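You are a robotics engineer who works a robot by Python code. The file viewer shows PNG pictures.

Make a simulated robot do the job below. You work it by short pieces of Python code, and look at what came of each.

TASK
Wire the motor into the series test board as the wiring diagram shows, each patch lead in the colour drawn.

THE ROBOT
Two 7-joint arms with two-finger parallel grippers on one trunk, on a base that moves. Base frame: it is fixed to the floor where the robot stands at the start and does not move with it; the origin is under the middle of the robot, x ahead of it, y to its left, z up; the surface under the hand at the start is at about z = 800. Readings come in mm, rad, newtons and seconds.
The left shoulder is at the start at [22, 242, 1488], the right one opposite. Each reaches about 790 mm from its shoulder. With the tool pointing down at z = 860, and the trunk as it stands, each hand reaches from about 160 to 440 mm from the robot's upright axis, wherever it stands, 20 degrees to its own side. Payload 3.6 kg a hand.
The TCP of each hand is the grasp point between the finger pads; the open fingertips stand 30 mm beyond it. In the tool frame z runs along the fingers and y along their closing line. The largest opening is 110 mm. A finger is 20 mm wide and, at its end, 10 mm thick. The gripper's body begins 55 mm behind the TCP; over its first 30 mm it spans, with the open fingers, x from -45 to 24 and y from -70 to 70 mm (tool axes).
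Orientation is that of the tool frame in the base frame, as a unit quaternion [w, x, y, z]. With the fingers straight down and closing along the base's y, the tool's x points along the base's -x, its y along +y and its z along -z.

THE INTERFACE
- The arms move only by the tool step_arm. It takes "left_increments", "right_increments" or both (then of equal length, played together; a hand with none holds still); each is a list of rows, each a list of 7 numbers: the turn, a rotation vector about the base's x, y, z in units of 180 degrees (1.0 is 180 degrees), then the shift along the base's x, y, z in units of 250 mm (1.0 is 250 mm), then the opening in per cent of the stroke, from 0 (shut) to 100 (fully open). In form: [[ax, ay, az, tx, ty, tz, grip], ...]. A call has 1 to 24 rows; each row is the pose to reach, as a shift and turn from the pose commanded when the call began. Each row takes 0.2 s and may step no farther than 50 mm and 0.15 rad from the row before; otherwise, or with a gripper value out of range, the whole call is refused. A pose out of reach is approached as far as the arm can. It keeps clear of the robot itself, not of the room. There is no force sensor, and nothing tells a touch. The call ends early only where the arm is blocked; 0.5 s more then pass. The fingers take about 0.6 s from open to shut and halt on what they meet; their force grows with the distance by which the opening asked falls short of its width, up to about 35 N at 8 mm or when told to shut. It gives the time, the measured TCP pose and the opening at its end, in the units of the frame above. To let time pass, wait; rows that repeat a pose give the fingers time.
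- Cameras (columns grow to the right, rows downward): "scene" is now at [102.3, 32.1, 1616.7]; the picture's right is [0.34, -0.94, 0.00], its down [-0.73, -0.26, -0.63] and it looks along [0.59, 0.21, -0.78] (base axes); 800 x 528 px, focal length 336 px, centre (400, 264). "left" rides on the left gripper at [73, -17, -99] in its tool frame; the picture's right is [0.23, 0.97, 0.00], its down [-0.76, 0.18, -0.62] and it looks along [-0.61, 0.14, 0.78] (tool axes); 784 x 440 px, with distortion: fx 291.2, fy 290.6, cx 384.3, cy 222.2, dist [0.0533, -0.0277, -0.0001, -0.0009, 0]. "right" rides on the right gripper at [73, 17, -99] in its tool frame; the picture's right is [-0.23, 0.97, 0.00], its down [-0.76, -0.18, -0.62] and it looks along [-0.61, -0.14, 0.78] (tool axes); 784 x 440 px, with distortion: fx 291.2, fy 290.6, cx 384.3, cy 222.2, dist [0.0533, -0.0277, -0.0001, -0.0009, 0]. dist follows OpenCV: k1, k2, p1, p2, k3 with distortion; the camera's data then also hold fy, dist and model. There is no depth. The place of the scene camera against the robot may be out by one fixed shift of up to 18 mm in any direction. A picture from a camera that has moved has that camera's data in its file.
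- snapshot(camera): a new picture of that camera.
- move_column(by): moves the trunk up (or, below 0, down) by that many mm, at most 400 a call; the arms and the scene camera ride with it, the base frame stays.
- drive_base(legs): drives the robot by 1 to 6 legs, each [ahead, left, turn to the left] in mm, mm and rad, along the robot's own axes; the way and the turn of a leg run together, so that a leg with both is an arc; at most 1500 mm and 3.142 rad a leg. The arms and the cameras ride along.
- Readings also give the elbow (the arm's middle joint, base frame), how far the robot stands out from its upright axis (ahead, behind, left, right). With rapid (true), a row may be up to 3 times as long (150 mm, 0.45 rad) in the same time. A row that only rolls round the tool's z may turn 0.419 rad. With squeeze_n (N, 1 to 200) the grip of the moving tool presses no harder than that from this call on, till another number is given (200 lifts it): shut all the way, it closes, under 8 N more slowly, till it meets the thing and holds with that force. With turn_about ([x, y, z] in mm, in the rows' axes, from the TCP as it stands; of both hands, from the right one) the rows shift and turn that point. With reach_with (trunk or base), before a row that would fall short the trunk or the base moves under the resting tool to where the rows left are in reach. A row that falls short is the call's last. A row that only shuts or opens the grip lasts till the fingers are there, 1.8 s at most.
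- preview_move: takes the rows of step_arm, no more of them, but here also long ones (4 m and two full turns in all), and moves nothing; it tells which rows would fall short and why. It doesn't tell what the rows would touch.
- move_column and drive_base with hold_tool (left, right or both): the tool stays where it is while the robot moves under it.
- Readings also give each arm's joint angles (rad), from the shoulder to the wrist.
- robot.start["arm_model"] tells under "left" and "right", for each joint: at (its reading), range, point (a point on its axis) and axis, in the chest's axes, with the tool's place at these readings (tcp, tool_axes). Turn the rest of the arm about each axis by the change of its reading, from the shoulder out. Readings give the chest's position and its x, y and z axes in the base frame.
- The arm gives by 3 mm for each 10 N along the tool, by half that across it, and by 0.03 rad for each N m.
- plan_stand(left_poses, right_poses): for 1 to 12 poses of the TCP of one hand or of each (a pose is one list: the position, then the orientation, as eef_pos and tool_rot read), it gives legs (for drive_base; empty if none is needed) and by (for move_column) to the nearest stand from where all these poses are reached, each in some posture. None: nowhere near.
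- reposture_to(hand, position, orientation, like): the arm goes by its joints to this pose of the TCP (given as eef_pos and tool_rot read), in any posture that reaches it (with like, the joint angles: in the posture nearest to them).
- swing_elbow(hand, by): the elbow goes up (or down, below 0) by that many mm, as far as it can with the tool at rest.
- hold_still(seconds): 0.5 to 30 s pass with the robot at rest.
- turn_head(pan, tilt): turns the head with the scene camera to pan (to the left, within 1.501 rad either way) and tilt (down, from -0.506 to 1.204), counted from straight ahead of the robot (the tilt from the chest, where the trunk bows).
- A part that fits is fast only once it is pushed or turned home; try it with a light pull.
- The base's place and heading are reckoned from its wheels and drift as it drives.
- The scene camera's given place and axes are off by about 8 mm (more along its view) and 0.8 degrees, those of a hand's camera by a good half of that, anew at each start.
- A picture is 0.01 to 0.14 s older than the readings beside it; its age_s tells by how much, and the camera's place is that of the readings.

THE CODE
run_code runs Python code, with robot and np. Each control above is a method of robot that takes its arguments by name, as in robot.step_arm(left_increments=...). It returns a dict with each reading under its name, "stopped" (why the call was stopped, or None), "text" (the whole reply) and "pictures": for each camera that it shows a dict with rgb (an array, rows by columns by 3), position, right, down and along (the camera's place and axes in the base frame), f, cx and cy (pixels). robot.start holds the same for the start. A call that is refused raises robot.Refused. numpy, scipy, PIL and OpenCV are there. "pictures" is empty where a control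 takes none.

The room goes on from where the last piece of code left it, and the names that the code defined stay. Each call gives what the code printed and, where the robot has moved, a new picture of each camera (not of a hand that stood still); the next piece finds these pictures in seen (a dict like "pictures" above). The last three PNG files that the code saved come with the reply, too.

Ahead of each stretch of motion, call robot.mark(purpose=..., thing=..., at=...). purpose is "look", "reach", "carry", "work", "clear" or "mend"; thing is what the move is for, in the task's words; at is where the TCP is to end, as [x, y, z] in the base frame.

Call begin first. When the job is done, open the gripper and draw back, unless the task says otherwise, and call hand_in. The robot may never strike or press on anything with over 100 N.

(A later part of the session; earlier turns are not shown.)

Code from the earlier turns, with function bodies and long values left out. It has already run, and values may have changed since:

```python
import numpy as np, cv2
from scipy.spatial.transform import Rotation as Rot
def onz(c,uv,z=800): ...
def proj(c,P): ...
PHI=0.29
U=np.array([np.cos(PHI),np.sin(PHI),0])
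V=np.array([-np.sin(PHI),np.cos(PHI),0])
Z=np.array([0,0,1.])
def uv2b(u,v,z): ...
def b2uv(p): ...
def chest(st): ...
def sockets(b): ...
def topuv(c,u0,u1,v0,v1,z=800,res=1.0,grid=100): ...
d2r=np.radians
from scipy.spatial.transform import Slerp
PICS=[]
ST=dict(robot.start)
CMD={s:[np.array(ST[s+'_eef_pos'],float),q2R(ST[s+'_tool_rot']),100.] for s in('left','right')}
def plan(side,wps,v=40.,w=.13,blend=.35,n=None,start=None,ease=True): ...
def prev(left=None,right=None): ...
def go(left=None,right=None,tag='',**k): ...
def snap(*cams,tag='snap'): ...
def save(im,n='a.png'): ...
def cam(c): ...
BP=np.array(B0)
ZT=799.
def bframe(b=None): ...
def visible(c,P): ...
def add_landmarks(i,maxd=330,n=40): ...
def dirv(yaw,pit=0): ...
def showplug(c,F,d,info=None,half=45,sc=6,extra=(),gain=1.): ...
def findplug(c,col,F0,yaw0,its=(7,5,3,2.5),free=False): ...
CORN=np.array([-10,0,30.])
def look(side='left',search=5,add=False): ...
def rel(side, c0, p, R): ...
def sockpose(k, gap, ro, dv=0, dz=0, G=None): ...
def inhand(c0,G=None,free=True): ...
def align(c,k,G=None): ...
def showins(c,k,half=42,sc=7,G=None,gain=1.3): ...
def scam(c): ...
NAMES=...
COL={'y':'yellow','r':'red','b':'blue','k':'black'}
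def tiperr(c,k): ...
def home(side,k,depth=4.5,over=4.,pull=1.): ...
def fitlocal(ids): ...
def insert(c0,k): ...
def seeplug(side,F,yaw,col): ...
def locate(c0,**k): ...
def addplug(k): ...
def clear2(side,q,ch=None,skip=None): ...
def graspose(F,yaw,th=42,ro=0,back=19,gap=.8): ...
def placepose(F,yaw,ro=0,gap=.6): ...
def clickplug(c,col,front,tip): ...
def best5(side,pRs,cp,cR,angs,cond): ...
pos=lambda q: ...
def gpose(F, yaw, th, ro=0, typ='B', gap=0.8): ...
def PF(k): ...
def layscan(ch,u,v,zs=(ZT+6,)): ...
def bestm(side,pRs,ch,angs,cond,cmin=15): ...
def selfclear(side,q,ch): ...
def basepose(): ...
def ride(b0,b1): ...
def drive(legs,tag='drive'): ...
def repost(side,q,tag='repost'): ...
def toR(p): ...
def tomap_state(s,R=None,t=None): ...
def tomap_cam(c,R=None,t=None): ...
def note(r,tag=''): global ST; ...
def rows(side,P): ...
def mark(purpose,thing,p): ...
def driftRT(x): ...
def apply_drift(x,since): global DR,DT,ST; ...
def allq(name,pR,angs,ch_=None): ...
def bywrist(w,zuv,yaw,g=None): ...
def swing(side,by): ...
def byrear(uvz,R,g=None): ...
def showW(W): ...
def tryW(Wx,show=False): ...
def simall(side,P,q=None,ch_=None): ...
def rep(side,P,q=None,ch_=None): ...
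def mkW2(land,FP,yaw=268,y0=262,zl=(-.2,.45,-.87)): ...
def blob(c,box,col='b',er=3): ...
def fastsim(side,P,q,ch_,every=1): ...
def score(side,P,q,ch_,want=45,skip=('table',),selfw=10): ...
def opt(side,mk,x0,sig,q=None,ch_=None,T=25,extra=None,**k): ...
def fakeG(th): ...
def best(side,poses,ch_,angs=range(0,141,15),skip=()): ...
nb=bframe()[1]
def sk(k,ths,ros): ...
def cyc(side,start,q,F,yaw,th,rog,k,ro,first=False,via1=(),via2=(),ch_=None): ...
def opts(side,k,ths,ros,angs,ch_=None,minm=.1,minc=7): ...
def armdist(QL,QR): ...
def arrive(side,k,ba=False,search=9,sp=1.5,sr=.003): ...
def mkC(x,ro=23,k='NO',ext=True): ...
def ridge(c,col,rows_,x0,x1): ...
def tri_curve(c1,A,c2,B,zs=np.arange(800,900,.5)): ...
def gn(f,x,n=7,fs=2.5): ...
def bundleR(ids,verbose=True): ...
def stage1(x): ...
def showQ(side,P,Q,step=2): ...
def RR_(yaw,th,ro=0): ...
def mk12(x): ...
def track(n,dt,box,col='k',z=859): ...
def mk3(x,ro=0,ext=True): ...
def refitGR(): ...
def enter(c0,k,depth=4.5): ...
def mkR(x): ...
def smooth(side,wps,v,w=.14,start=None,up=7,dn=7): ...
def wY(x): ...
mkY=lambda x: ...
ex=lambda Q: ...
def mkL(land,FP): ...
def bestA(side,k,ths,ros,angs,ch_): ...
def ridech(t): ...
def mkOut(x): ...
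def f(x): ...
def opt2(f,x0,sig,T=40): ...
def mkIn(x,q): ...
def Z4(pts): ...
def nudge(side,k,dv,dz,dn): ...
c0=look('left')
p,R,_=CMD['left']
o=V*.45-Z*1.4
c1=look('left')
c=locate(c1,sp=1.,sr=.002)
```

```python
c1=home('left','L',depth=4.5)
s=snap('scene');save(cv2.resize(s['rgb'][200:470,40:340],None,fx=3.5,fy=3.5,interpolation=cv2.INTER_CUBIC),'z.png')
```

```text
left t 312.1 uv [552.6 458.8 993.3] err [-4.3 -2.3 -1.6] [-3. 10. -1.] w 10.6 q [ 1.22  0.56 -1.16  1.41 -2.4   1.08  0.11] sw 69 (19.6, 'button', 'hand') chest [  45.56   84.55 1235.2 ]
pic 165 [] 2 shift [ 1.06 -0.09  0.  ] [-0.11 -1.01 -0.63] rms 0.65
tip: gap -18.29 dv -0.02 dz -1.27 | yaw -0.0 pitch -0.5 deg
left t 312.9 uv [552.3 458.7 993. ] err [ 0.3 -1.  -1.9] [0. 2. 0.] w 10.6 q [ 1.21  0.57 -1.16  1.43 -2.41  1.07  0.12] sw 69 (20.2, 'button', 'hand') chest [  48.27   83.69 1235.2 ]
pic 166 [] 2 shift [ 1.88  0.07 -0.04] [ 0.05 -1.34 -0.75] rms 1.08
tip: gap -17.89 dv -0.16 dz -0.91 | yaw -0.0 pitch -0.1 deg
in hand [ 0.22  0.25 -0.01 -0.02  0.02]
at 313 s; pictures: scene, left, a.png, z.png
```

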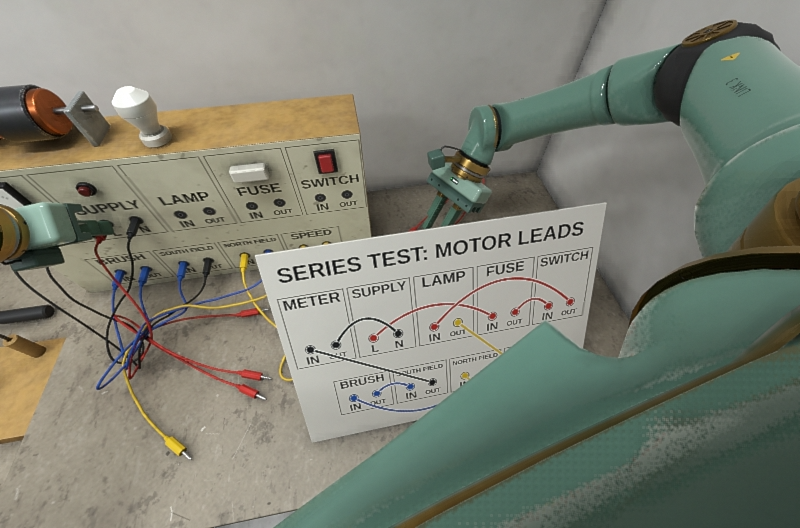

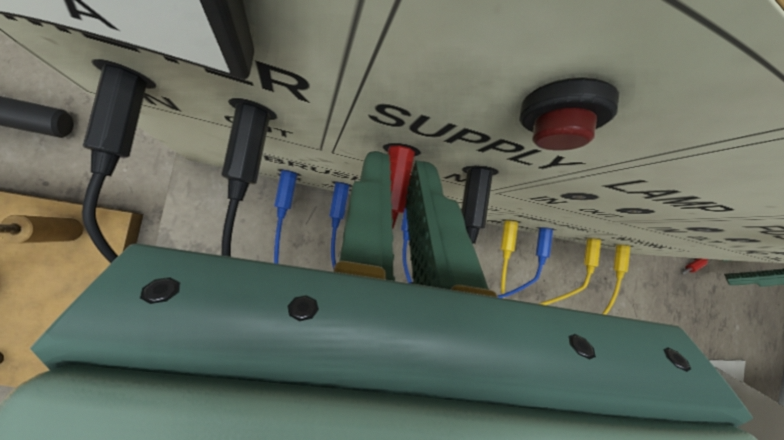

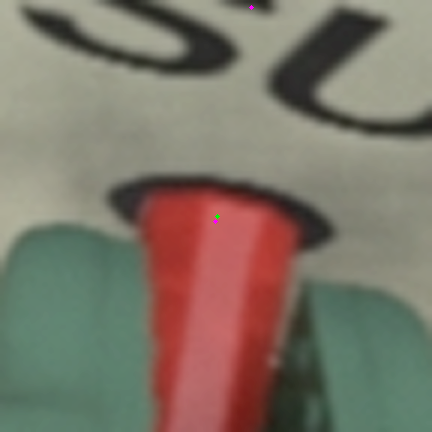

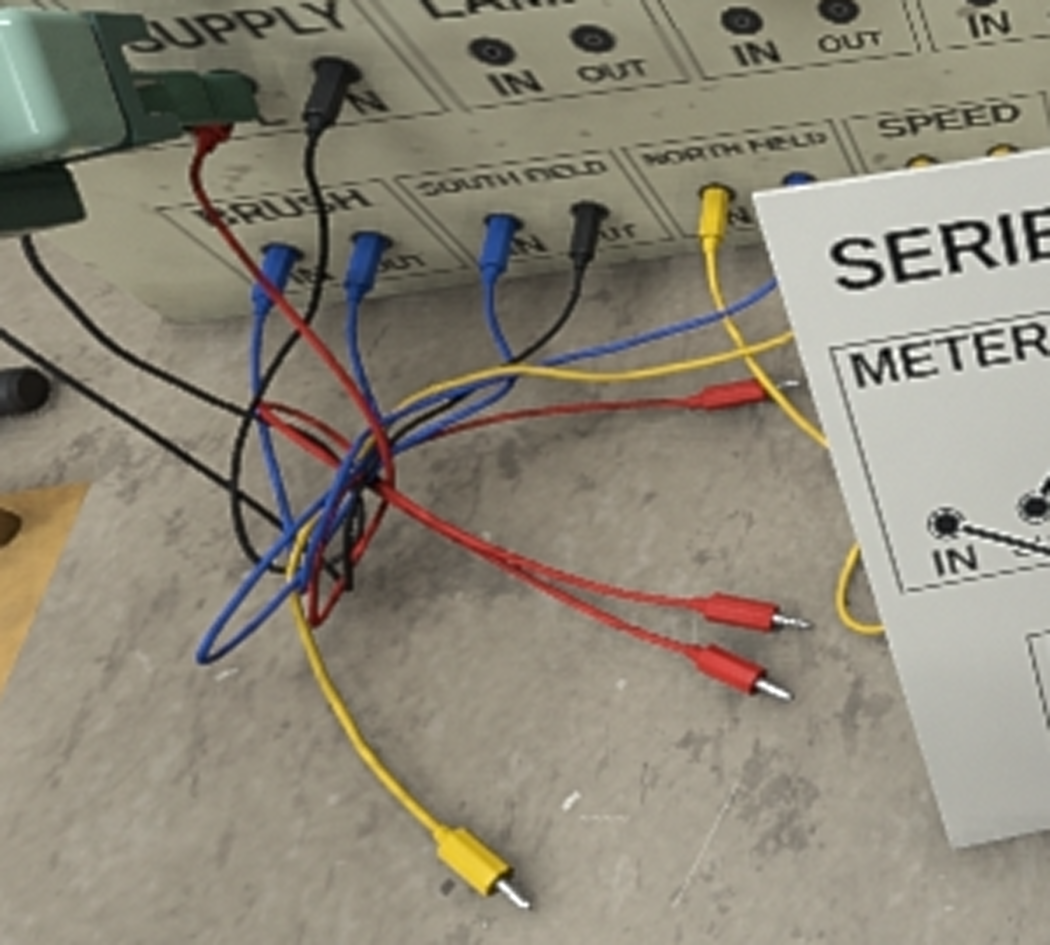

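```python
addplug('L')
ims=[topuv(cam(PICS[i]),340,490,290,520,z=804,res=.33,grid=0) for i in (87,101,103,145)]
save(np.vstack([np.hstack(ims[:2]),np.hstack(ims[2:])]),'p0.png')
```

```text
at 313 s; pictures: p0.png
```

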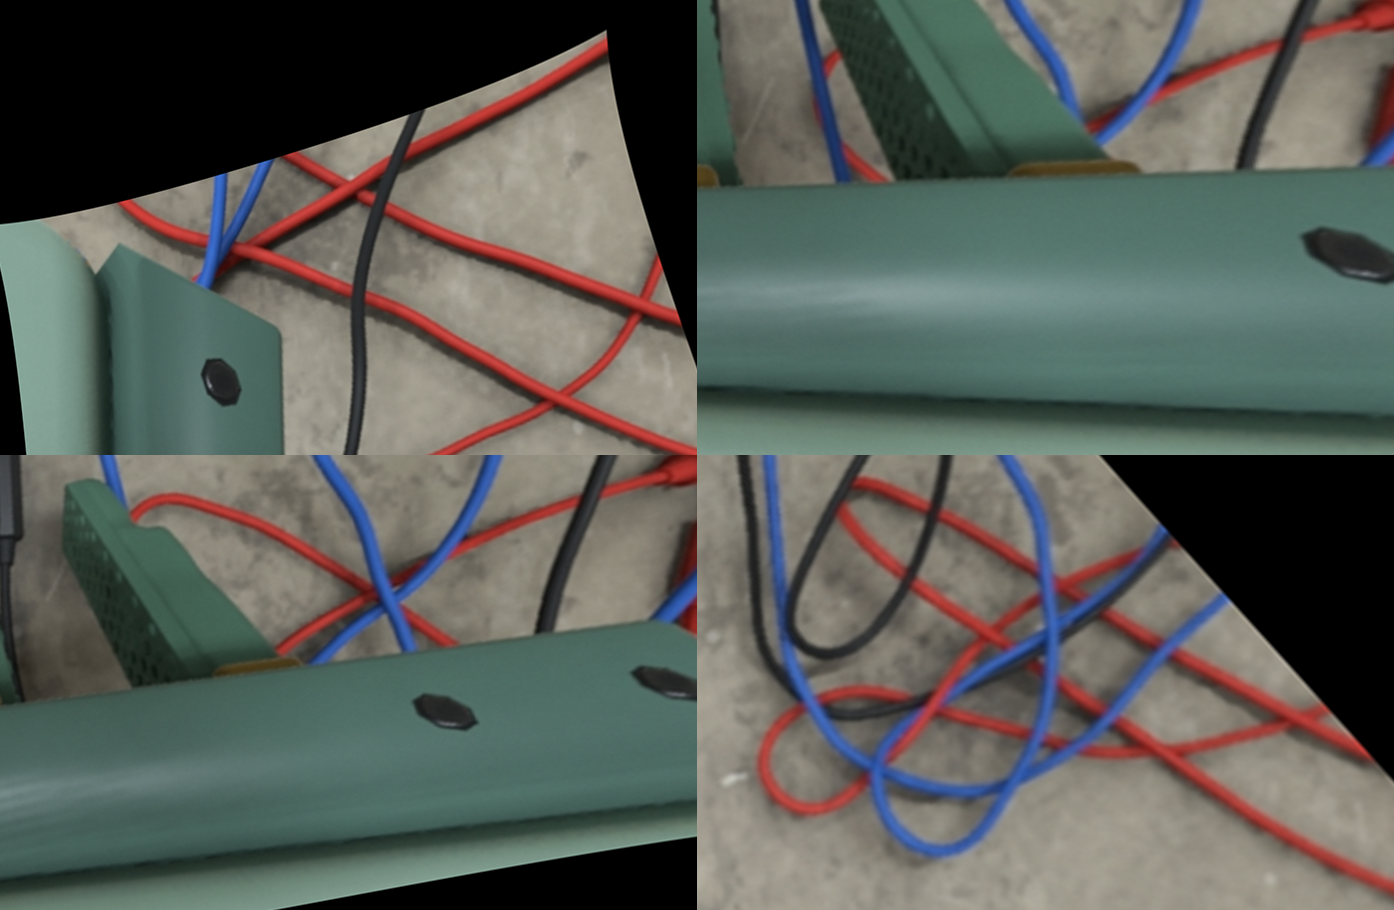

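```python
ch=chest(ST)
opts('left','FI',(33,36,39,42),(15,25,35),range(40,121,15),minm=.12,minc=6)
cS=scam(s);R1a=clickplug(cS,'r',(258,312),(267,309.5))[:2]
print(b2uv(onz(cS,np.array([258,312.]),ZT+6)),b2uv(onz(cS,np.array([240,314.5]),ZT+6)))
```

```text
FI 39 15 70(m0.12 c10 lamp) 85(m0.25 c10 lamp) 100(m0.35 c10 lamp) 115(m0.41 c10 lamp)
  FI 39 25 55(m0.16 c10 lamp) 70(m0.29 c10 lamp) 85(m0.39 c10 lamp) 100(m0.45 c10 lamp) 115(m0.45 c10 lamp)
  FI 39 35 40(m0.21 c9 board) 55(m0.35 c9 board) 70(m0.47 c9 board) 85(m0.55 c9 board) 100(m0.57 c9 board) 115(m0.48 c9 board)
  FI 42 15 85(m0.16 c18 fuse) 100(m0.23 c18 fuse) 115(m0.26 c18 fuse)
  FI 42 25 70(m0.20 c18 fuse) 85(m0.27 c18 fuse) 100(m0.30 c18 fuse) 115(m0.28 c18 fuse)
  FI 42 35 40(m0.16 c17 board) 55(m0.28 c17 board) 70(m0.37 c17 board) 85(m0.41 c17 board) 100(m0.39 c17 board) 115(m0.31 c17 board)
plug [488.8  277.88 805.85] yaw -87.8 (30, 32, 0.45)
[485.85 275.4  805.85] [486.01 307.44 805.85]
at 313 s; pictures: none, as the robot has not moved
```

```python
R1a=(uv2b(487,272,ZT+6),PHI+d2r(-85))
p,R,g=CMD['left'];pgL,RgL=graspose(*R1a,41,-3,gap=1.6)
Rm=Slerp([0,1],Rot.from_matrix([R,RgL]))(.7).as_matrix()
P1=plan('left',[(p-R[:,2]*50,R,22),(uv2b(465,335,1015),Rm,20),(pgL+Z*100-U*14,RgL,20),(pgL+Z*68-U*14,RgL,20)],v=[25,42,36,22],w=.14,start=[p,R,22]);Q1=rep('left',P1);showQ('left',P1,Q1);prev(left=P1)
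Qg=rep('left',plan('left',[(pgL,RgL,20)],v=15,start=P1[-1]),Q1[-1]);print(clear2('left',Qg[-1]))
```

```text
16 rows; env (19.9, 'button', 'hand') 0 self 192 15 margin 0.46 err 0.0 q [ 1.19  0.41 -1.37  1.22 -1.67  1.34 -1.75] sw 76
0 [ 543.  461. 1004.] [ 1.22  0.61 -1.15  1.49 -2.4   1.1   0.13] 70 (19.9, 'button', 'hand') 219
2 [ 516.  457. 1030.] [ 1.24  0.7  -1.14  1.63 -2.36  1.15  0.1 ] 71 (44.9, 'button', 'hand') 228
4 [ 502.  425. 1026.] [ 1.23  0.72 -1.15  1.66 -2.17  1.1  -0.18] 72 (52.6, 'button', 'hand') 229
6 [ 489.  392. 1022.] [ 1.23  0.71 -1.17  1.67 -2.    1.11 -0.49] 73 (62.8, 'button', 'hand') 227
8 [ 475.  360. 1018.] [ 1.24  0.68 -1.2   1.66 -1.87  1.16 -0.8 ] 73 (67.6, 'button', 'hand') 223
10 [ 466.  331. 1001.] [ 1.25  0.62 -1.25  1.59 -1.77  1.24 -1.12] 74 (75.7, 'button', 'hand') 216
12 [468. 312. 953.] [ 1.24  0.5  -1.32  1.4  -1.7   1.32 -1.51] 75 (48.3, 'plugN', 'hand') 204
14 [469. 303. 908.] [ 1.2   0.42 -1.37  1.24 -1.68  1.35 -1.73] 76 (36.5, 'plugN', 'hand') 194
15 [469. 303. 899.] [ 1.19  0.41 -1.37  1.22 -1.67  1.34 -1.75] 76 (36.4, 'plugN', 'hand') 192
preview: every row is in reach
6 rows; env (18.9, 'plugSO', 'hand') 5 self 173 5 margin 0.66 err 0.0 q [ 1.11  0.26 -1.38  0.9  -1.64  1.31 -1.96] sw 74
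hand plugSO 18; wrist plugN 21; fore plugN 61; upper table 229
at 313 s; pictures: scene
```

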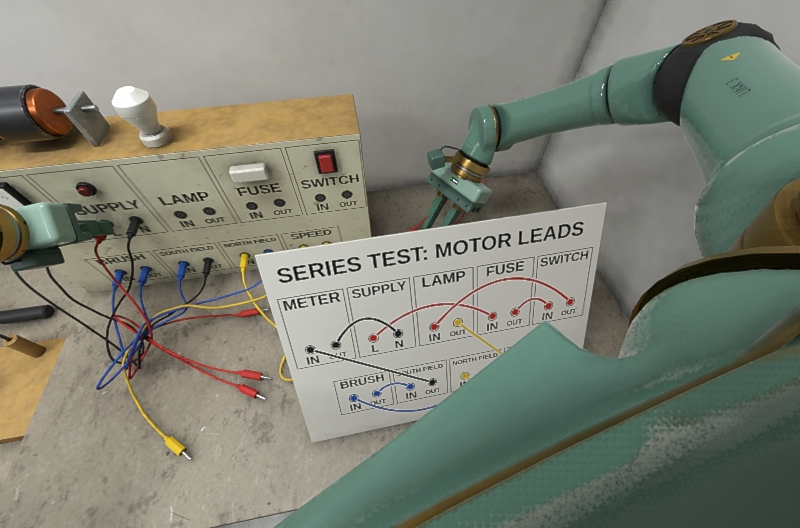

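```python
mark('clear','red plug in SUPPLY L',P1[2][0]);go(left=[(p,R,22)],tag='open')
mark('reach','first red patch lead, other plug',pgL);r=go(left=P1,tag='pre')
c0=look('left');c=locate(c0,sp=.8,sr=.002);s=snap('scene')
save(topuv(c,400,590,180,360,z=806,res=.22,grid=20),'top.png');save(cv2.resize(s['rgb'][230:470,80:340],None,fx=4,fy=4,interpolation=cv2.INTER_CUBIC),'z.png')
```

```text
left t 313.7 uv [551.1 460.2 992.1] err [-1.3  0.1 -2.8] [1. 0. 0.] w 24.9 q [ 1.21  0.57 -1.16  1.44 -2.41  1.08  0.12] sw 69 (16.2, 'plugL', 'hand') chest [  46.96   84.37 1235.9 ]
left t 317.2 uv [468.3 301.4 896.7] err [-0.3 -1.6 -2. ] [-2.  1. -3.] w 21.9 q [ 1.19  0.4  -1.38  1.22 -1.67  1.33 -1.75] sw 76 (37.5, 'plugN', 'hand') chest [  47.07   84.17 1235.9 ]
pic 168 [] 20 shift [ 0.38  0.42 -0.64] [ 0.38 -1.45  0.18] rms 0.40
at 317 s; pictures: scene, left, top.png, z.png
```

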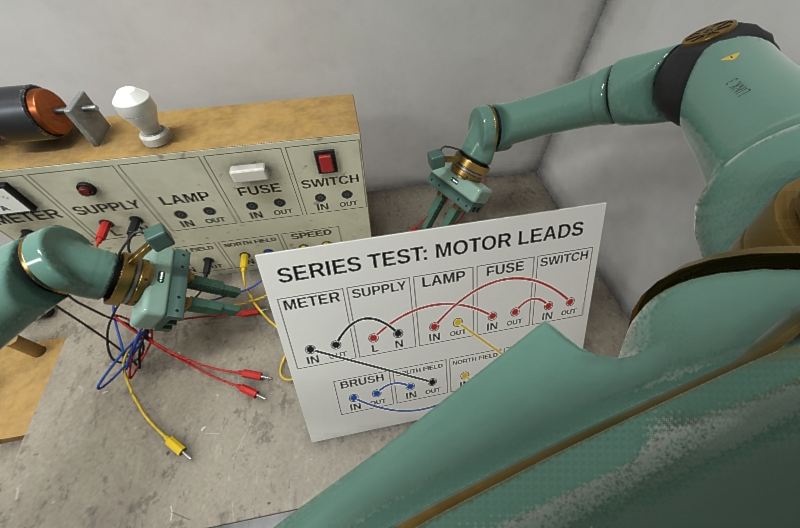

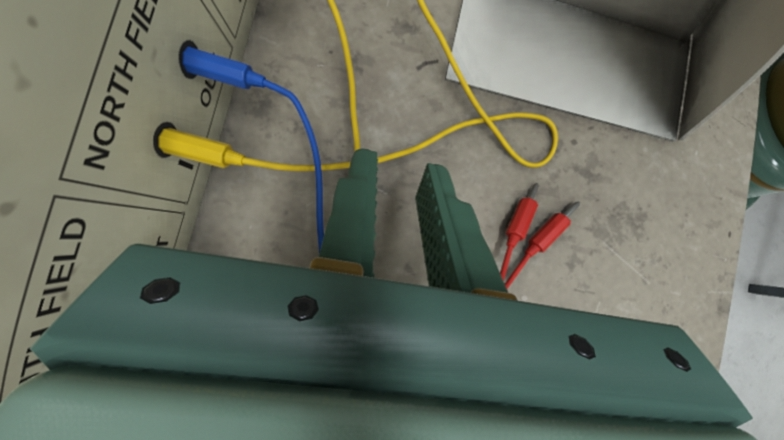

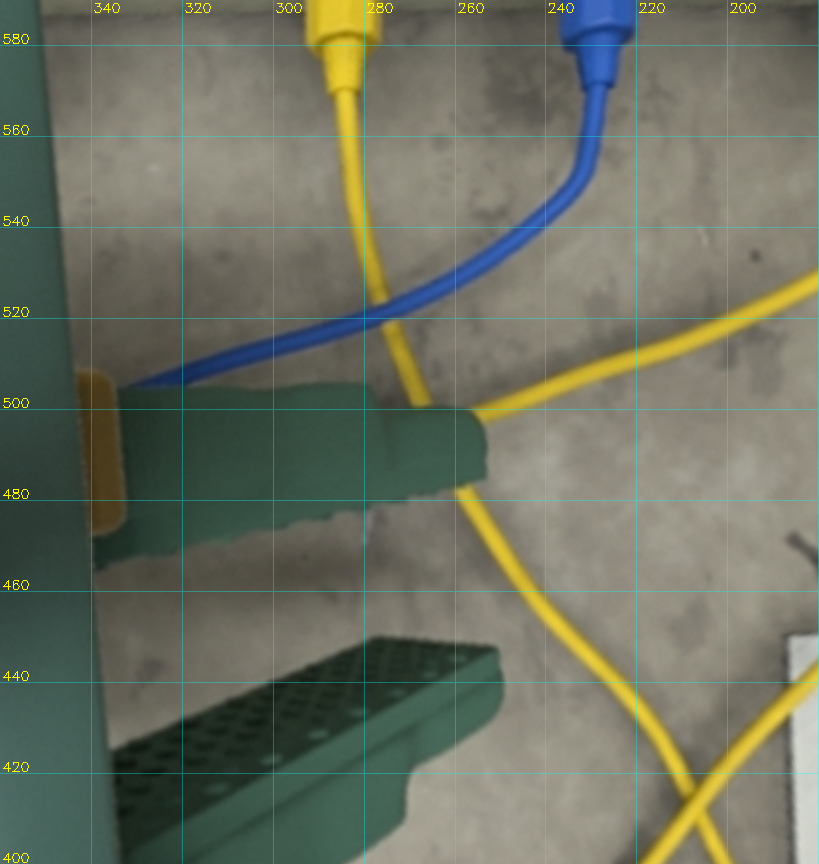

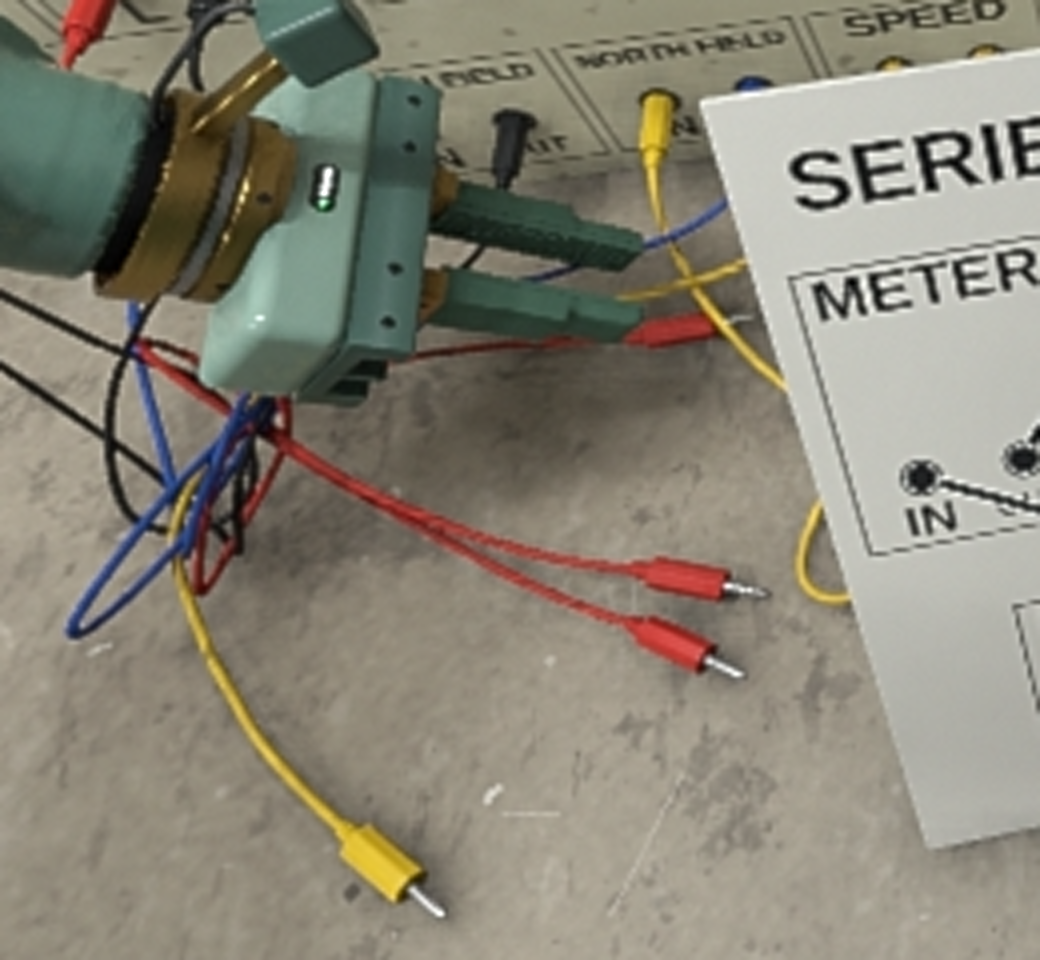

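```python
print([(p_['id'],p_['cam'],round(p_['st']['t'],1)) for p_ in PICS[-8:]])
cS=scam(PICS[167]);cA=cam(PICS[163]);cL=cam(c0)
Z35=lambda pts:np.array(pts,float)/3.5+[40-.357,200-.357]
Ys=Z35([(795,338),(750,352),(680,372),(600,378),(515,368),(450,382),(400,410),(365,450)]);Bs=Z35([(775,285),(725,314),(640,340),(550,363),(470,385),(400,415)])
print('Y2');tri_curve(cA,np.array([(585,270),(560,280),(535,289),(512,296)],float),cS,Ys);tri_curve(cL,np.array([(354,105),(356,140)],float),cS,Ys)
print('blue');tri_curve(cL,np.array([(313,140),(319,175),(320,210),(321,245)],float),cS,Bs)
for z in (835,850,865):print(z,b2uv(onz(cS,Ys,z))[:,:2].round().tolist())
print('cam',b2uv(cL['position']),'scene check NI',proj(cS,sockets(BP)['NI']),proj(cS,sockets(BP)['LI']))
save(cv2.resize(PICS[163]['rgb'][180:330,470:660],None,fx=5,fy=5,interpolation=cv2.INTER_CUBIC),'z.png')
```

```text
[(162, 'left', 309.0), (163, 'left', 309.8), (164, 'left', 310.8), (165, 'left', 312.1), (166, 'left', 312.9), (167, 'scene', 312.9), (168, 'left', 317.2), (169, 'scene', 317.2)]
Y2
[585. 270.] [533.9 225.1 882.5] 34.1
[560. 280.] [520.1 233.6 864.5] 21.1
[535. 289.] [506.  244.1 845.5] 7.5
[512. 296.] [494.1 264.7 837.5] 0.1
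[354. 105.] [503.7 243.  846.5] 7.0
[356. 140.] [498.6 257.7 833. ] 0.0
blue
[313. 140.] [520.5 268.6 845.5] 0.1
[319. 175.] [512.5 286.5 844. ] 0.1
[320. 210.] [506.5 305.6 846.5] 0.0
[321. 245.] [500.6 324.1 849. ] 0.1
835 [[499.0, 251.0], [494.0, 273.0], [488.0, 307.0], [491.0, 346.0], [504.0, 389.0], [501.0, 420.0], [489.0, 440.0], [469.0, 452.0]]
850 [[489.0, 246.0], [484.0, 267.0], [478.0, 300.0], [481.0, 338.0], [494.0, 380.0], [491.0, 410.0], [479.0, 430.0], [460.0, 441.0]]
865 [[479.0, 241.0], [475.0, 261.0], [469.0, 293.0], [472.0, 330.0], [484.0, 371.0], [481.0, 400.0], [470.0, 419.0], [451.0, 430.0]]
cam [ 483.91  314.28 1010.62] scene check NI [245.91 254.2 ] [182.31 213.5 ]
at 317 s; pictures: z.png
```

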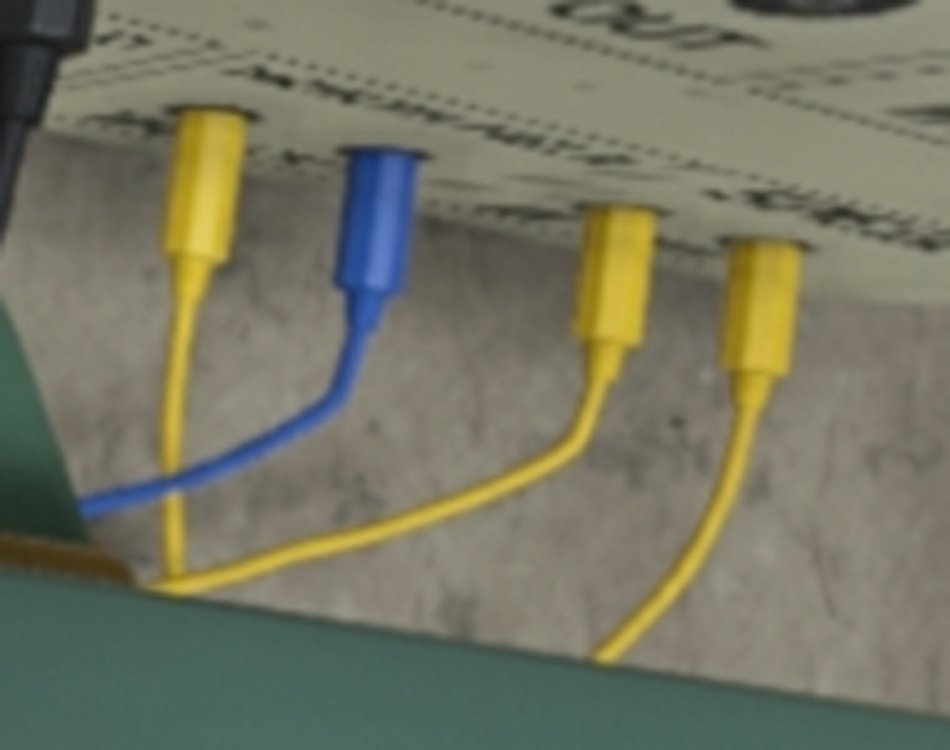

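```python
R1a=(uv2b(488.5,274,ZT+6),PHI+d2r(-86))
pgL,RgL=graspose(*R1a,41,-2,gap=1.4);pc,Rc=rel('left',c0,pgL,RgL)
P1=plan('left',[(pc+Z*58-U*40,Rc,20),(pc+Z*16-U*40,Rc,20),(pc+Z*16,Rc,20)],v=[16,16,14],w=.1,blend=.25);Q1=rep('left',P1);print([b2uv(x[0]).round().tolist() for x in P1])
r=go(left=P1,tag='pre')
c0,F,yaw=seeplug('left',*R1a,'r')
```

```text
9 rows; env (17.7, 'plugN', 'wrist') 8 self 178 8 margin 0.66 err 0.0 q [ 1.15  0.26 -1.39  0.91 -1.63  1.37 -1.97] sw 75
[[462.0, 304.0, 896.0], [449.0, 306.0, 892.0], [445.0, 307.0, 880.0], [445.0, 307.0, 866.0], [446.0, 307.0, 853.0], [455.0, 307.0, 849.0], [467.0, 307.0, 849.0], [479.0, 307.0, 849.0], [485.0, 307.0, 849.0]]
left t 319.4 uv [483.8 308.5 848. ] err [-1.5  1.  -0.8] [-3. -1. -2.] w 21.9 q [ 1.15  0.26 -1.4   0.91 -1.62  1.36 -1.97] sw 76 (18.7, 'plugN', 'wrist') chest [  46.87   84.27 1235.9 ]
pic 170 [] 16 shift [ 0.54  0.25 -0.73] [-0.09 -1.49  0.9 ] rms 0.48
plug [492.02 272.5  805.85] yaw -98.8 (42, 74, 0.28)
free fit: dz -3.6 pitch -4.5
at 319 s; pictures: scene, left, a.png
```

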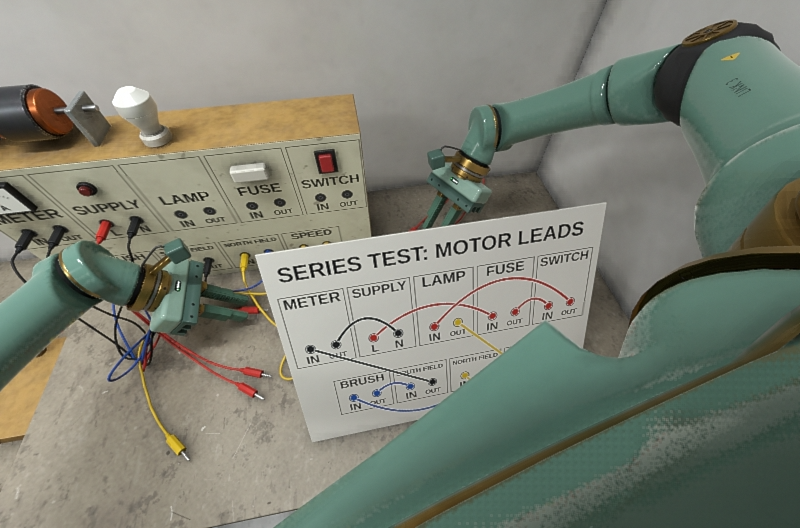

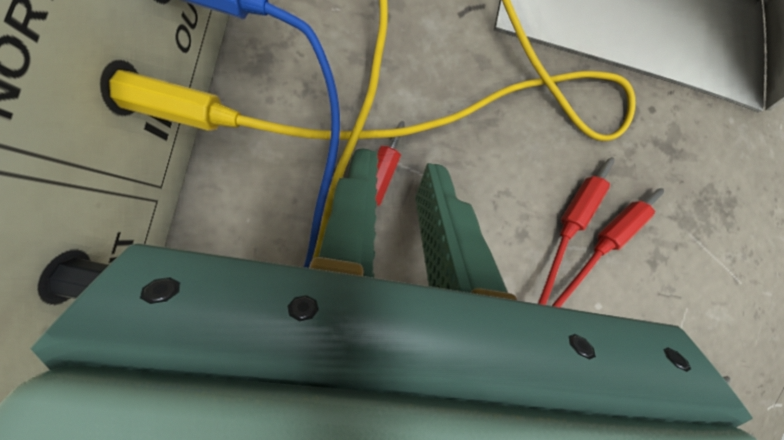

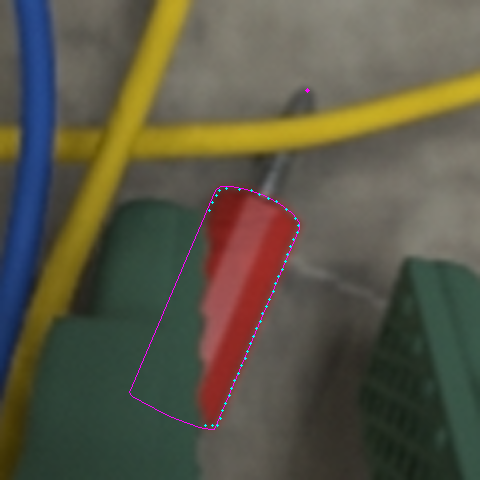

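```python
yg=PHI+d2r(-88);Fg=F-dirv(yaw)*19+dirv(yg)*19
pg,Rg=graspose(Fg,yg,41,-4,gap=2.2);pc,Rc=rel('left',c0,pg,Rg);p,R,_=CMD['left']
P1=plan('left',[(np.r_[pc[:2],p[2]],Rc,21),(pc,Rc,21)],v=9,w=.08,blend=.2);Q1=rep('left',P1);print([b2uv(x[0]).round().tolist() for x in P1]);print(clear2('left',Q1[-1]))
add_landmarks(c0['id'],maxd=260,n=30)
go(left=P1+[(pc,Rc,0)],tag='grab')
c1=look('left');c=fitlocal([c0['id'],c1['id']])
F2,yaw2,info=findplug(c,'r',Fg,yg,its=(5,3,2.5));Ft=c['tR'].T@(F2-c['tp']);dt=c['tR'].T@dirv(yaw2)
print('in tool',Ft,dt,info and (info['n'],info['rms']),'corner over table %.1f'%((c['tp']+c['tR']@CORN)[2]-ZT))
Ft[1]=0;dt[1]=0;GR=dict(F=Ft,d=dt/np.linalg.norm(dt),pic=c1['id'],col='r',side='left');save(showplug(c,F2,dirv(yaw2),info,half=50,sc=4));print(inhand(c1)[0])
```

```text
4 rows; env (8.0, 'plugN', 'wrist') 3 self 171 3 margin 0.59 err 0.0 q [ 1.14  0.19 -1.4   0.78 -1.62  1.36 -2.08] sw 75
[[489.0, 305.0, 849.0], [493.0, 302.0, 845.0], [493.0, 302.0, 837.0], [493.0, 302.0, 833.0]]
hand plugSO 11; wrist plugN 7; fore plugN 47; upper table 236
left t 321.0 uv [492.  303.2 831.9] err [-1.1  0.9 -1.3] [-6.  3.  1.] w 10.8 q [ 1.14  0.2  -1.4   0.78 -1.61  1.37 -2.08] sw 75 (9.0, 'plugN', 'wrist') chest [  46.87   84.17 1235.9 ]
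pic 170 [] 20 shift [ 0.56  0.23 -0.69] [ 0.13 -1.46  0.82]
pic 171 [] 13 shift [ 0.32  0.02 -0.49] [ 0.63 -2.18 -0.75]
in tool [ 5.77  0.26 39.33] [0.75 0.01 0.66] (44, 0.26) corner over table 2.7
[ 0.04  0.09 -0.02 -0.05  0.02]
at 321 s; pictures: scene, left, a.png
```

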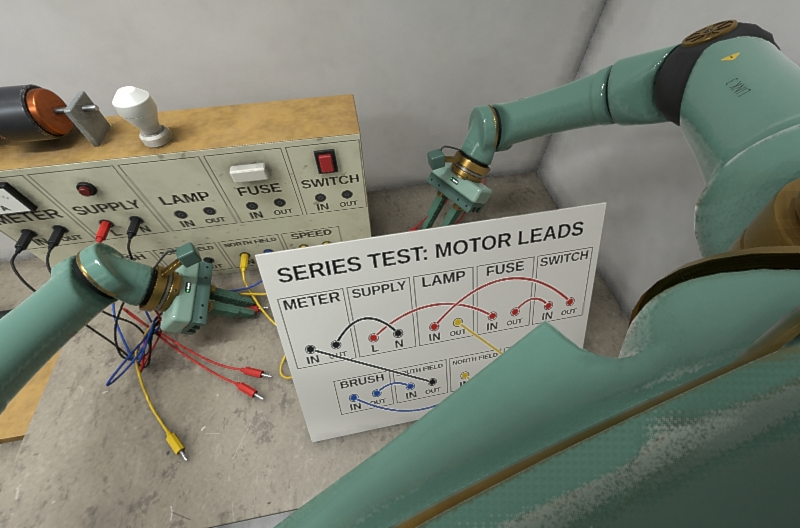

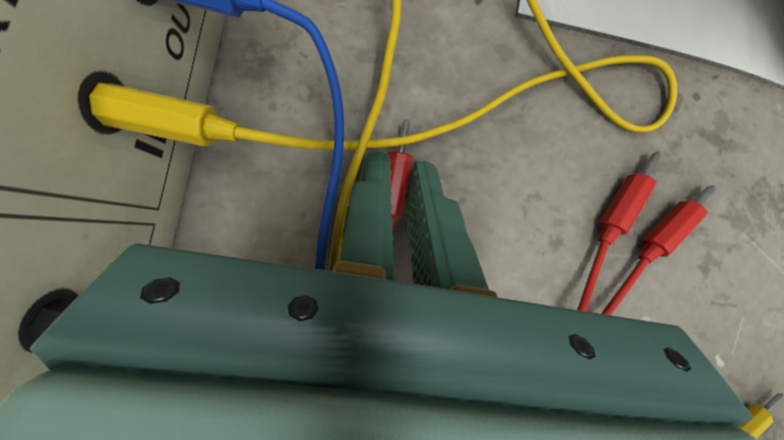

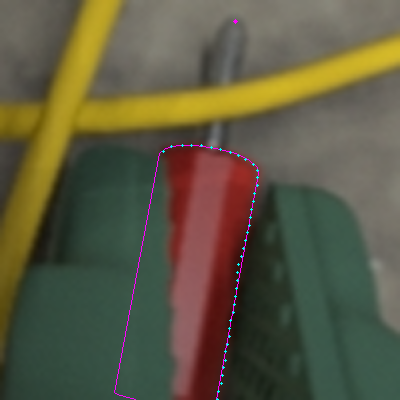

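```python
def arrive(side,k,ba=False,search=6):
    c0=look(side,search=search);c=locate(c0,sp=np.array([1.2,1.2,.5]),sr=.002)
    align(c,k);print('in hand',inhand(c0)[0],'at grasp',inhand(PICS[GR['pic']])[0]);save(showins(c,k,sc=6));return c0
p0,R0,_=CMD['left']
for ro in (24,30):
    p1,R1=sockpose('FI',7,ro);Rm=Slerp([0,1],Rot.from_matrix([R0,R1]))(.2).as_matrix()
    P1=plan('left',[(p0-U*42+V*4+Z*10,R0),(p0-U*50+V*4+Z*95,Rm),(p1-nb*50+Z*0+V*15,R1),(p1,R1)],v=[18,28,28,18],w=.14);Q1=rep('left',P1+[(p1+nb*29,R1,0)])
showQ('left',P1,Q1[:-1])
```

```text
20 rows; env (13.4, 'lamp', 'hand') 19 self 159 19 margin 0.12 err 0.0 q [ 1.12  0.25 -1.15  1.54 -2.65  1.17  0.54] sw 58
20 rows; env (13.6, 'lamp', 'hand') 19 self 161 19 margin 0.23 err 0.0 q [ 1.09  0.27 -1.13  1.52 -2.54  1.07  0.55] sw 57
0 [483. 303. 835.] [ 1.14  0.24 -1.4   0.88 -1.62  1.34 -2.03] 75 (16.1, 'plugN', 'wrist') 174
2 [453. 306. 850.] [ 1.11  0.39 -1.4   1.15 -1.65  1.29 -1.88] 76 (48.5, 'plugN', 'wrist') 184
4 [445. 306. 901.] [ 1.12  0.52 -1.33  1.39 -1.67  1.23 -1.52] 75 (66.4, 'plugN', 'hand') 197
6 [447. 301. 935.] [ 1.11  0.58 -1.27  1.55 -1.71  1.14 -1.15] 73 (76.5, 'plugN', 'hand') 202
8 [456. 292. 948.] [ 1.07  0.6  -1.23  1.64 -1.81  1.01 -0.74] 71 (78.6, 'plugN', 'hand') 199
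10 [465. 283. 962.] [ 1.05  0.59 -1.21  1.74 -2.01  0.94 -0.27] 68 (85.4, 'board', 'hand') 192
12 [474. 274. 975.] [ 1.02  0.57 -1.17  1.82 -2.29  0.97  0.2 ] 65 (70.6, 'card', 'hand') 179
14 [484. 265. 988.] [ 1.    0.5  -1.13  1.87 -2.57  1.1   0.59] 61 (53.6, 'card', 'hand') 166
16 [510. 255. 992.] [ 1.03  0.41 -1.13  1.78 -2.62  1.13  0.65] 59 (52.4, 'card', 'hand') 164
18 [535. 248. 992.] [ 1.06  0.34 -1.13  1.67 -2.6   1.11  0.61] 58 (34.9, 'fuse', 'hand') 162
18 [535. 248. 992.] [ 1.06  0.34 -1.13  1.67 -2.6   1.11  0.61] 58 (34.9, 'fuse', 'hand') 162
at 321 s; pictures: none, as the robot has not moved
```

```python
Pa=plan('left',[(p0-U*42+V*4+Z*10,R0),(p0-U*50+V*4+Z*95,Rm),(p1-nb*50+V*15,R1)],v=[18,28,28],w=.14);prev(left=Pa)
mark('carry','first red patch lead to '+NAMES['FI'],sockpose('FI',-18,30)[0]);r=go(left=Pa,tag='carry')
s=snap('scene');save(cv2.resize(s['rgb'][200:470,40:340],None,fx=3.5,fy=3.5,interpolation=cv2.INTER_CUBIC),'z.png');print(inhand(snap('left'))[0])
```

```text
preview: every row is in reach
left t 324.7 uv [485.2 263.3 991. ] err [-0.1  0.7 -1.3] [ 3. -4.  7.] w 10.8 q [ 0.99  0.48 -1.12  1.89 -2.66  1.15  0.68] sw 60 (49.0, 'card', 'hand') chest [  46.86   84.37 1235.9 ]
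[-0.19  0.07 -0.02 -0.    0.02]
at 325 s; pictures: scene, left, z.png
```

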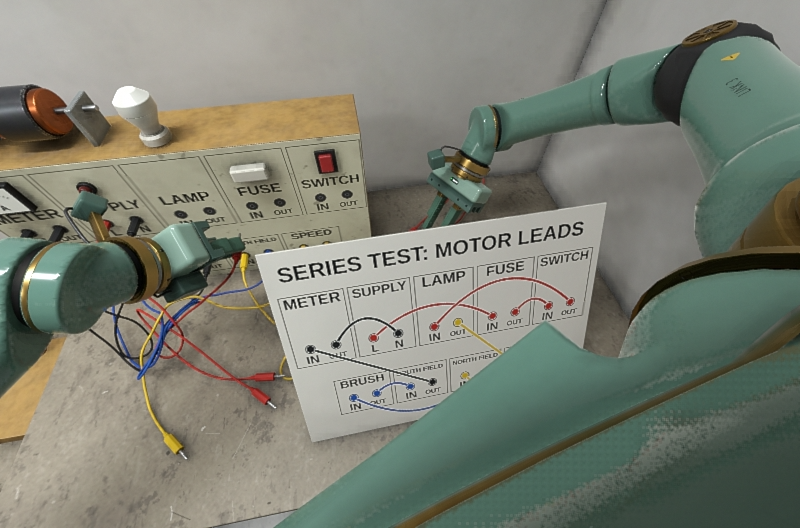

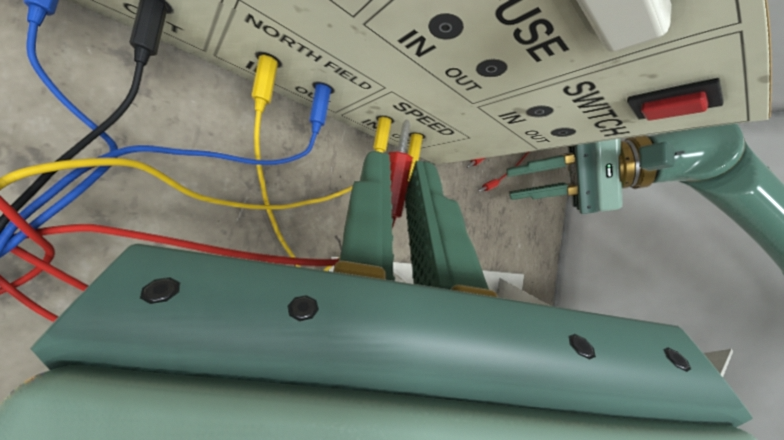

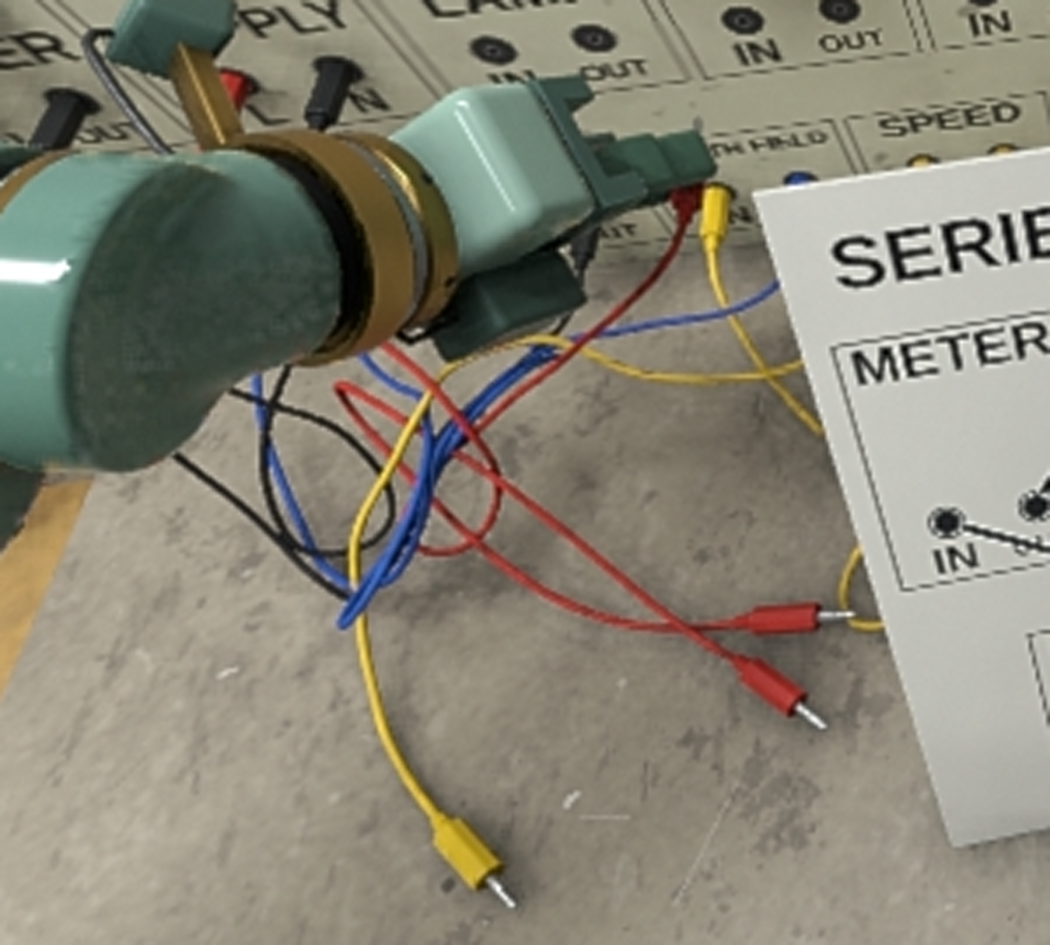

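```python
Pb=plan('left',[(p1,R1)],v=18);r=go(left=Pb,tag='carry');c0=arrive('left','FI')
```

```text
left t 326.1 uv [535.3 247.7 989.8] err [ 0.3 -0.4 -2.5] [ 4. -1.  4.] w 10.8 q [ 1.05  0.34 -1.13  1.67 -2.61  1.11  0.62] sw 58 (35.6, 'fuse', 'hand') chest [  46.86   84.37 1235.9 ]
pic 174 ['FI', 'FO'] 6 shift [ 0.82 -0.6  -0.02] [-1.05 -0.91 -1.18] rms 0.43
tip: gap 5.59 dv -0.80 dz -2.42 | yaw 0.1 pitch 0.2 deg
in hand [-0.22  0.06 -0.02 -0.01  0.02] at grasp [ 0.04  0.09 -0.02 -0.05  0.02]
at 326 s; pictures: scene, left, a.png
```

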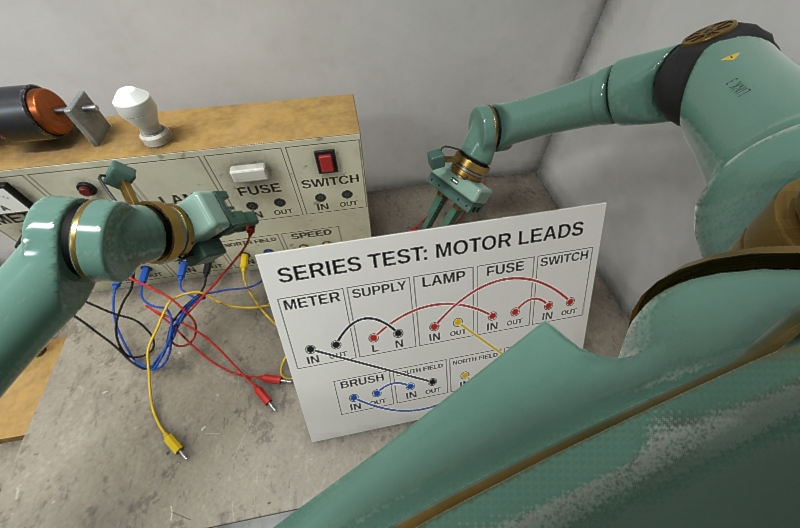

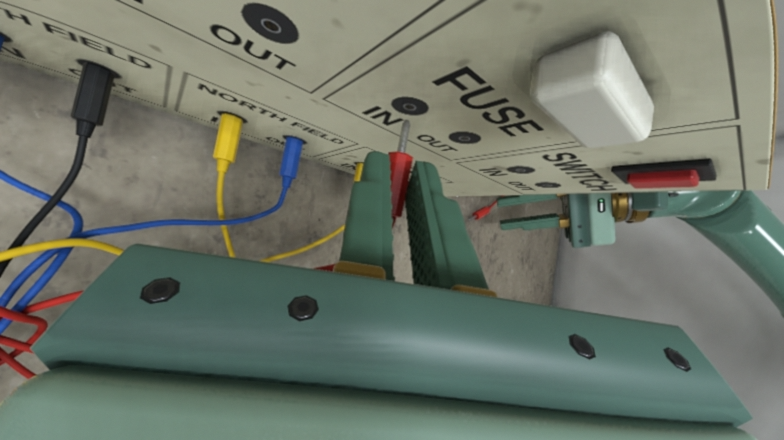

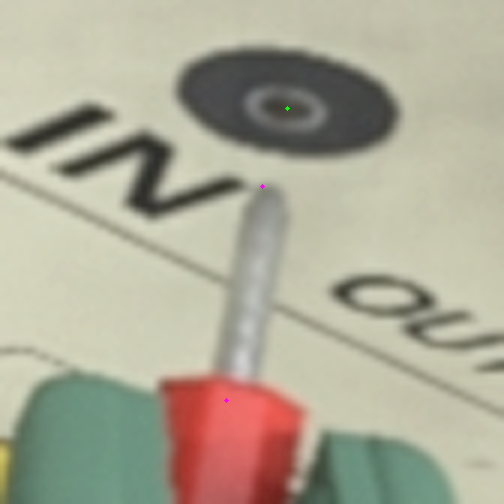

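```python
def enter(c0,k,depth=4.5,bias=(0,-.35)):
    side=c0['cam'];c=cam(c0);gap,lat=tiperr(c,k);lat=lat-V*bias[0]-Z*bias[1];nb=bframe()[1];p,R,_=CMD[side]
    mark('work',COL[GR['col']]+' plug into '+NAMES[k],c['tp']-lat+nb*(gap+18))
    gs=[g for g in(([gap-1.2] if np.linalg.norm(lat)>1.6 else [])+[min(max(gap-3,2.5),gap-1.5),1.2,-1.5,-depth]) if g<gap]
    go(**{side:[(p-lat+nb*(gap-g),R,0) for g in gs]},tag='enter')
    c1=look(side);c=locate(c1);align(c,k);print('in hand',inhand(c1)[0]);save(showins(c,k),'e.png');return c1
c1=insert(c0,'FI')
s=snap('scene');save(cv2.resize(s['rgb'][200:470,40:340],None,fx=3.5,fy=3.5,interpolation=cv2.INTER_CUBIC),'z.png')
```

```text
left t 327.7 uv [544.7 249.1 991.8] err [-0.4 -0.2 -2.5] [ 4. -1.  4.] w 10.8 q [ 1.07  0.32 -1.13  1.63 -2.59  1.11  0.6 ] sw 58 (28.8, 'fuse', 'hand') chest [  46.96   84.37 1235.9 ]
pic 175 ['LO', 'FI', 'FO'] 3 shift [ 0.13 -0.77  0.07] [-0.78  0.44 -2.03] rms 0.64
tip: gap -3.54 dv 0.44 dz -0.18 | yaw 0.1 pitch 0.1 deg
in hand [-0.22  0.07 -0.03 -0.01  0.02]
left t 328.9 uv [559.4 249.6 992.6] err [-3.2 -0.7 -1.7] [ 1.  6. -0.] w 10.7 q [ 1.09  0.28 -1.12  1.54 -2.55  1.09  0.56] sw 57 (16.4, 'fuse', 'hand') chest [  46.57   84.16 1235.9 ]
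pic 176 ['LO'] 2 shift [ 1.17 -0.18  0.2 ] [-0.39 -0.54 -0.32] rms 0.62
tip: gap -18.42 dv 0.22 dz 0.03 | yaw -0.0 pitch -0.4 deg
left t 329.6 uv [559.2 249.5 992.2] err [ 1.4  0.6 -2.1] [ 4. -1.  4.] w 10.7 q [ 1.08  0.28 -1.12  1.56 -2.56  1.09  0.57] sw 57 (17.4, 'fuse', 'hand') chest [  48.37   83.69 1235.9 ]
pic 177 ['LO'] 2 shift [1.49 0.28 0.14] [-0.25 -0.67 -0.27] rms 0.76
tip: gap -18.40 dv 0.29 dz 0.26 | yaw 0.2 pitch 0.2 deg
in hand [-0.06  0.07 -0.01  0.    0.01]
at 330 s; pictures: scene, left, e.png, a.png, z.png
```

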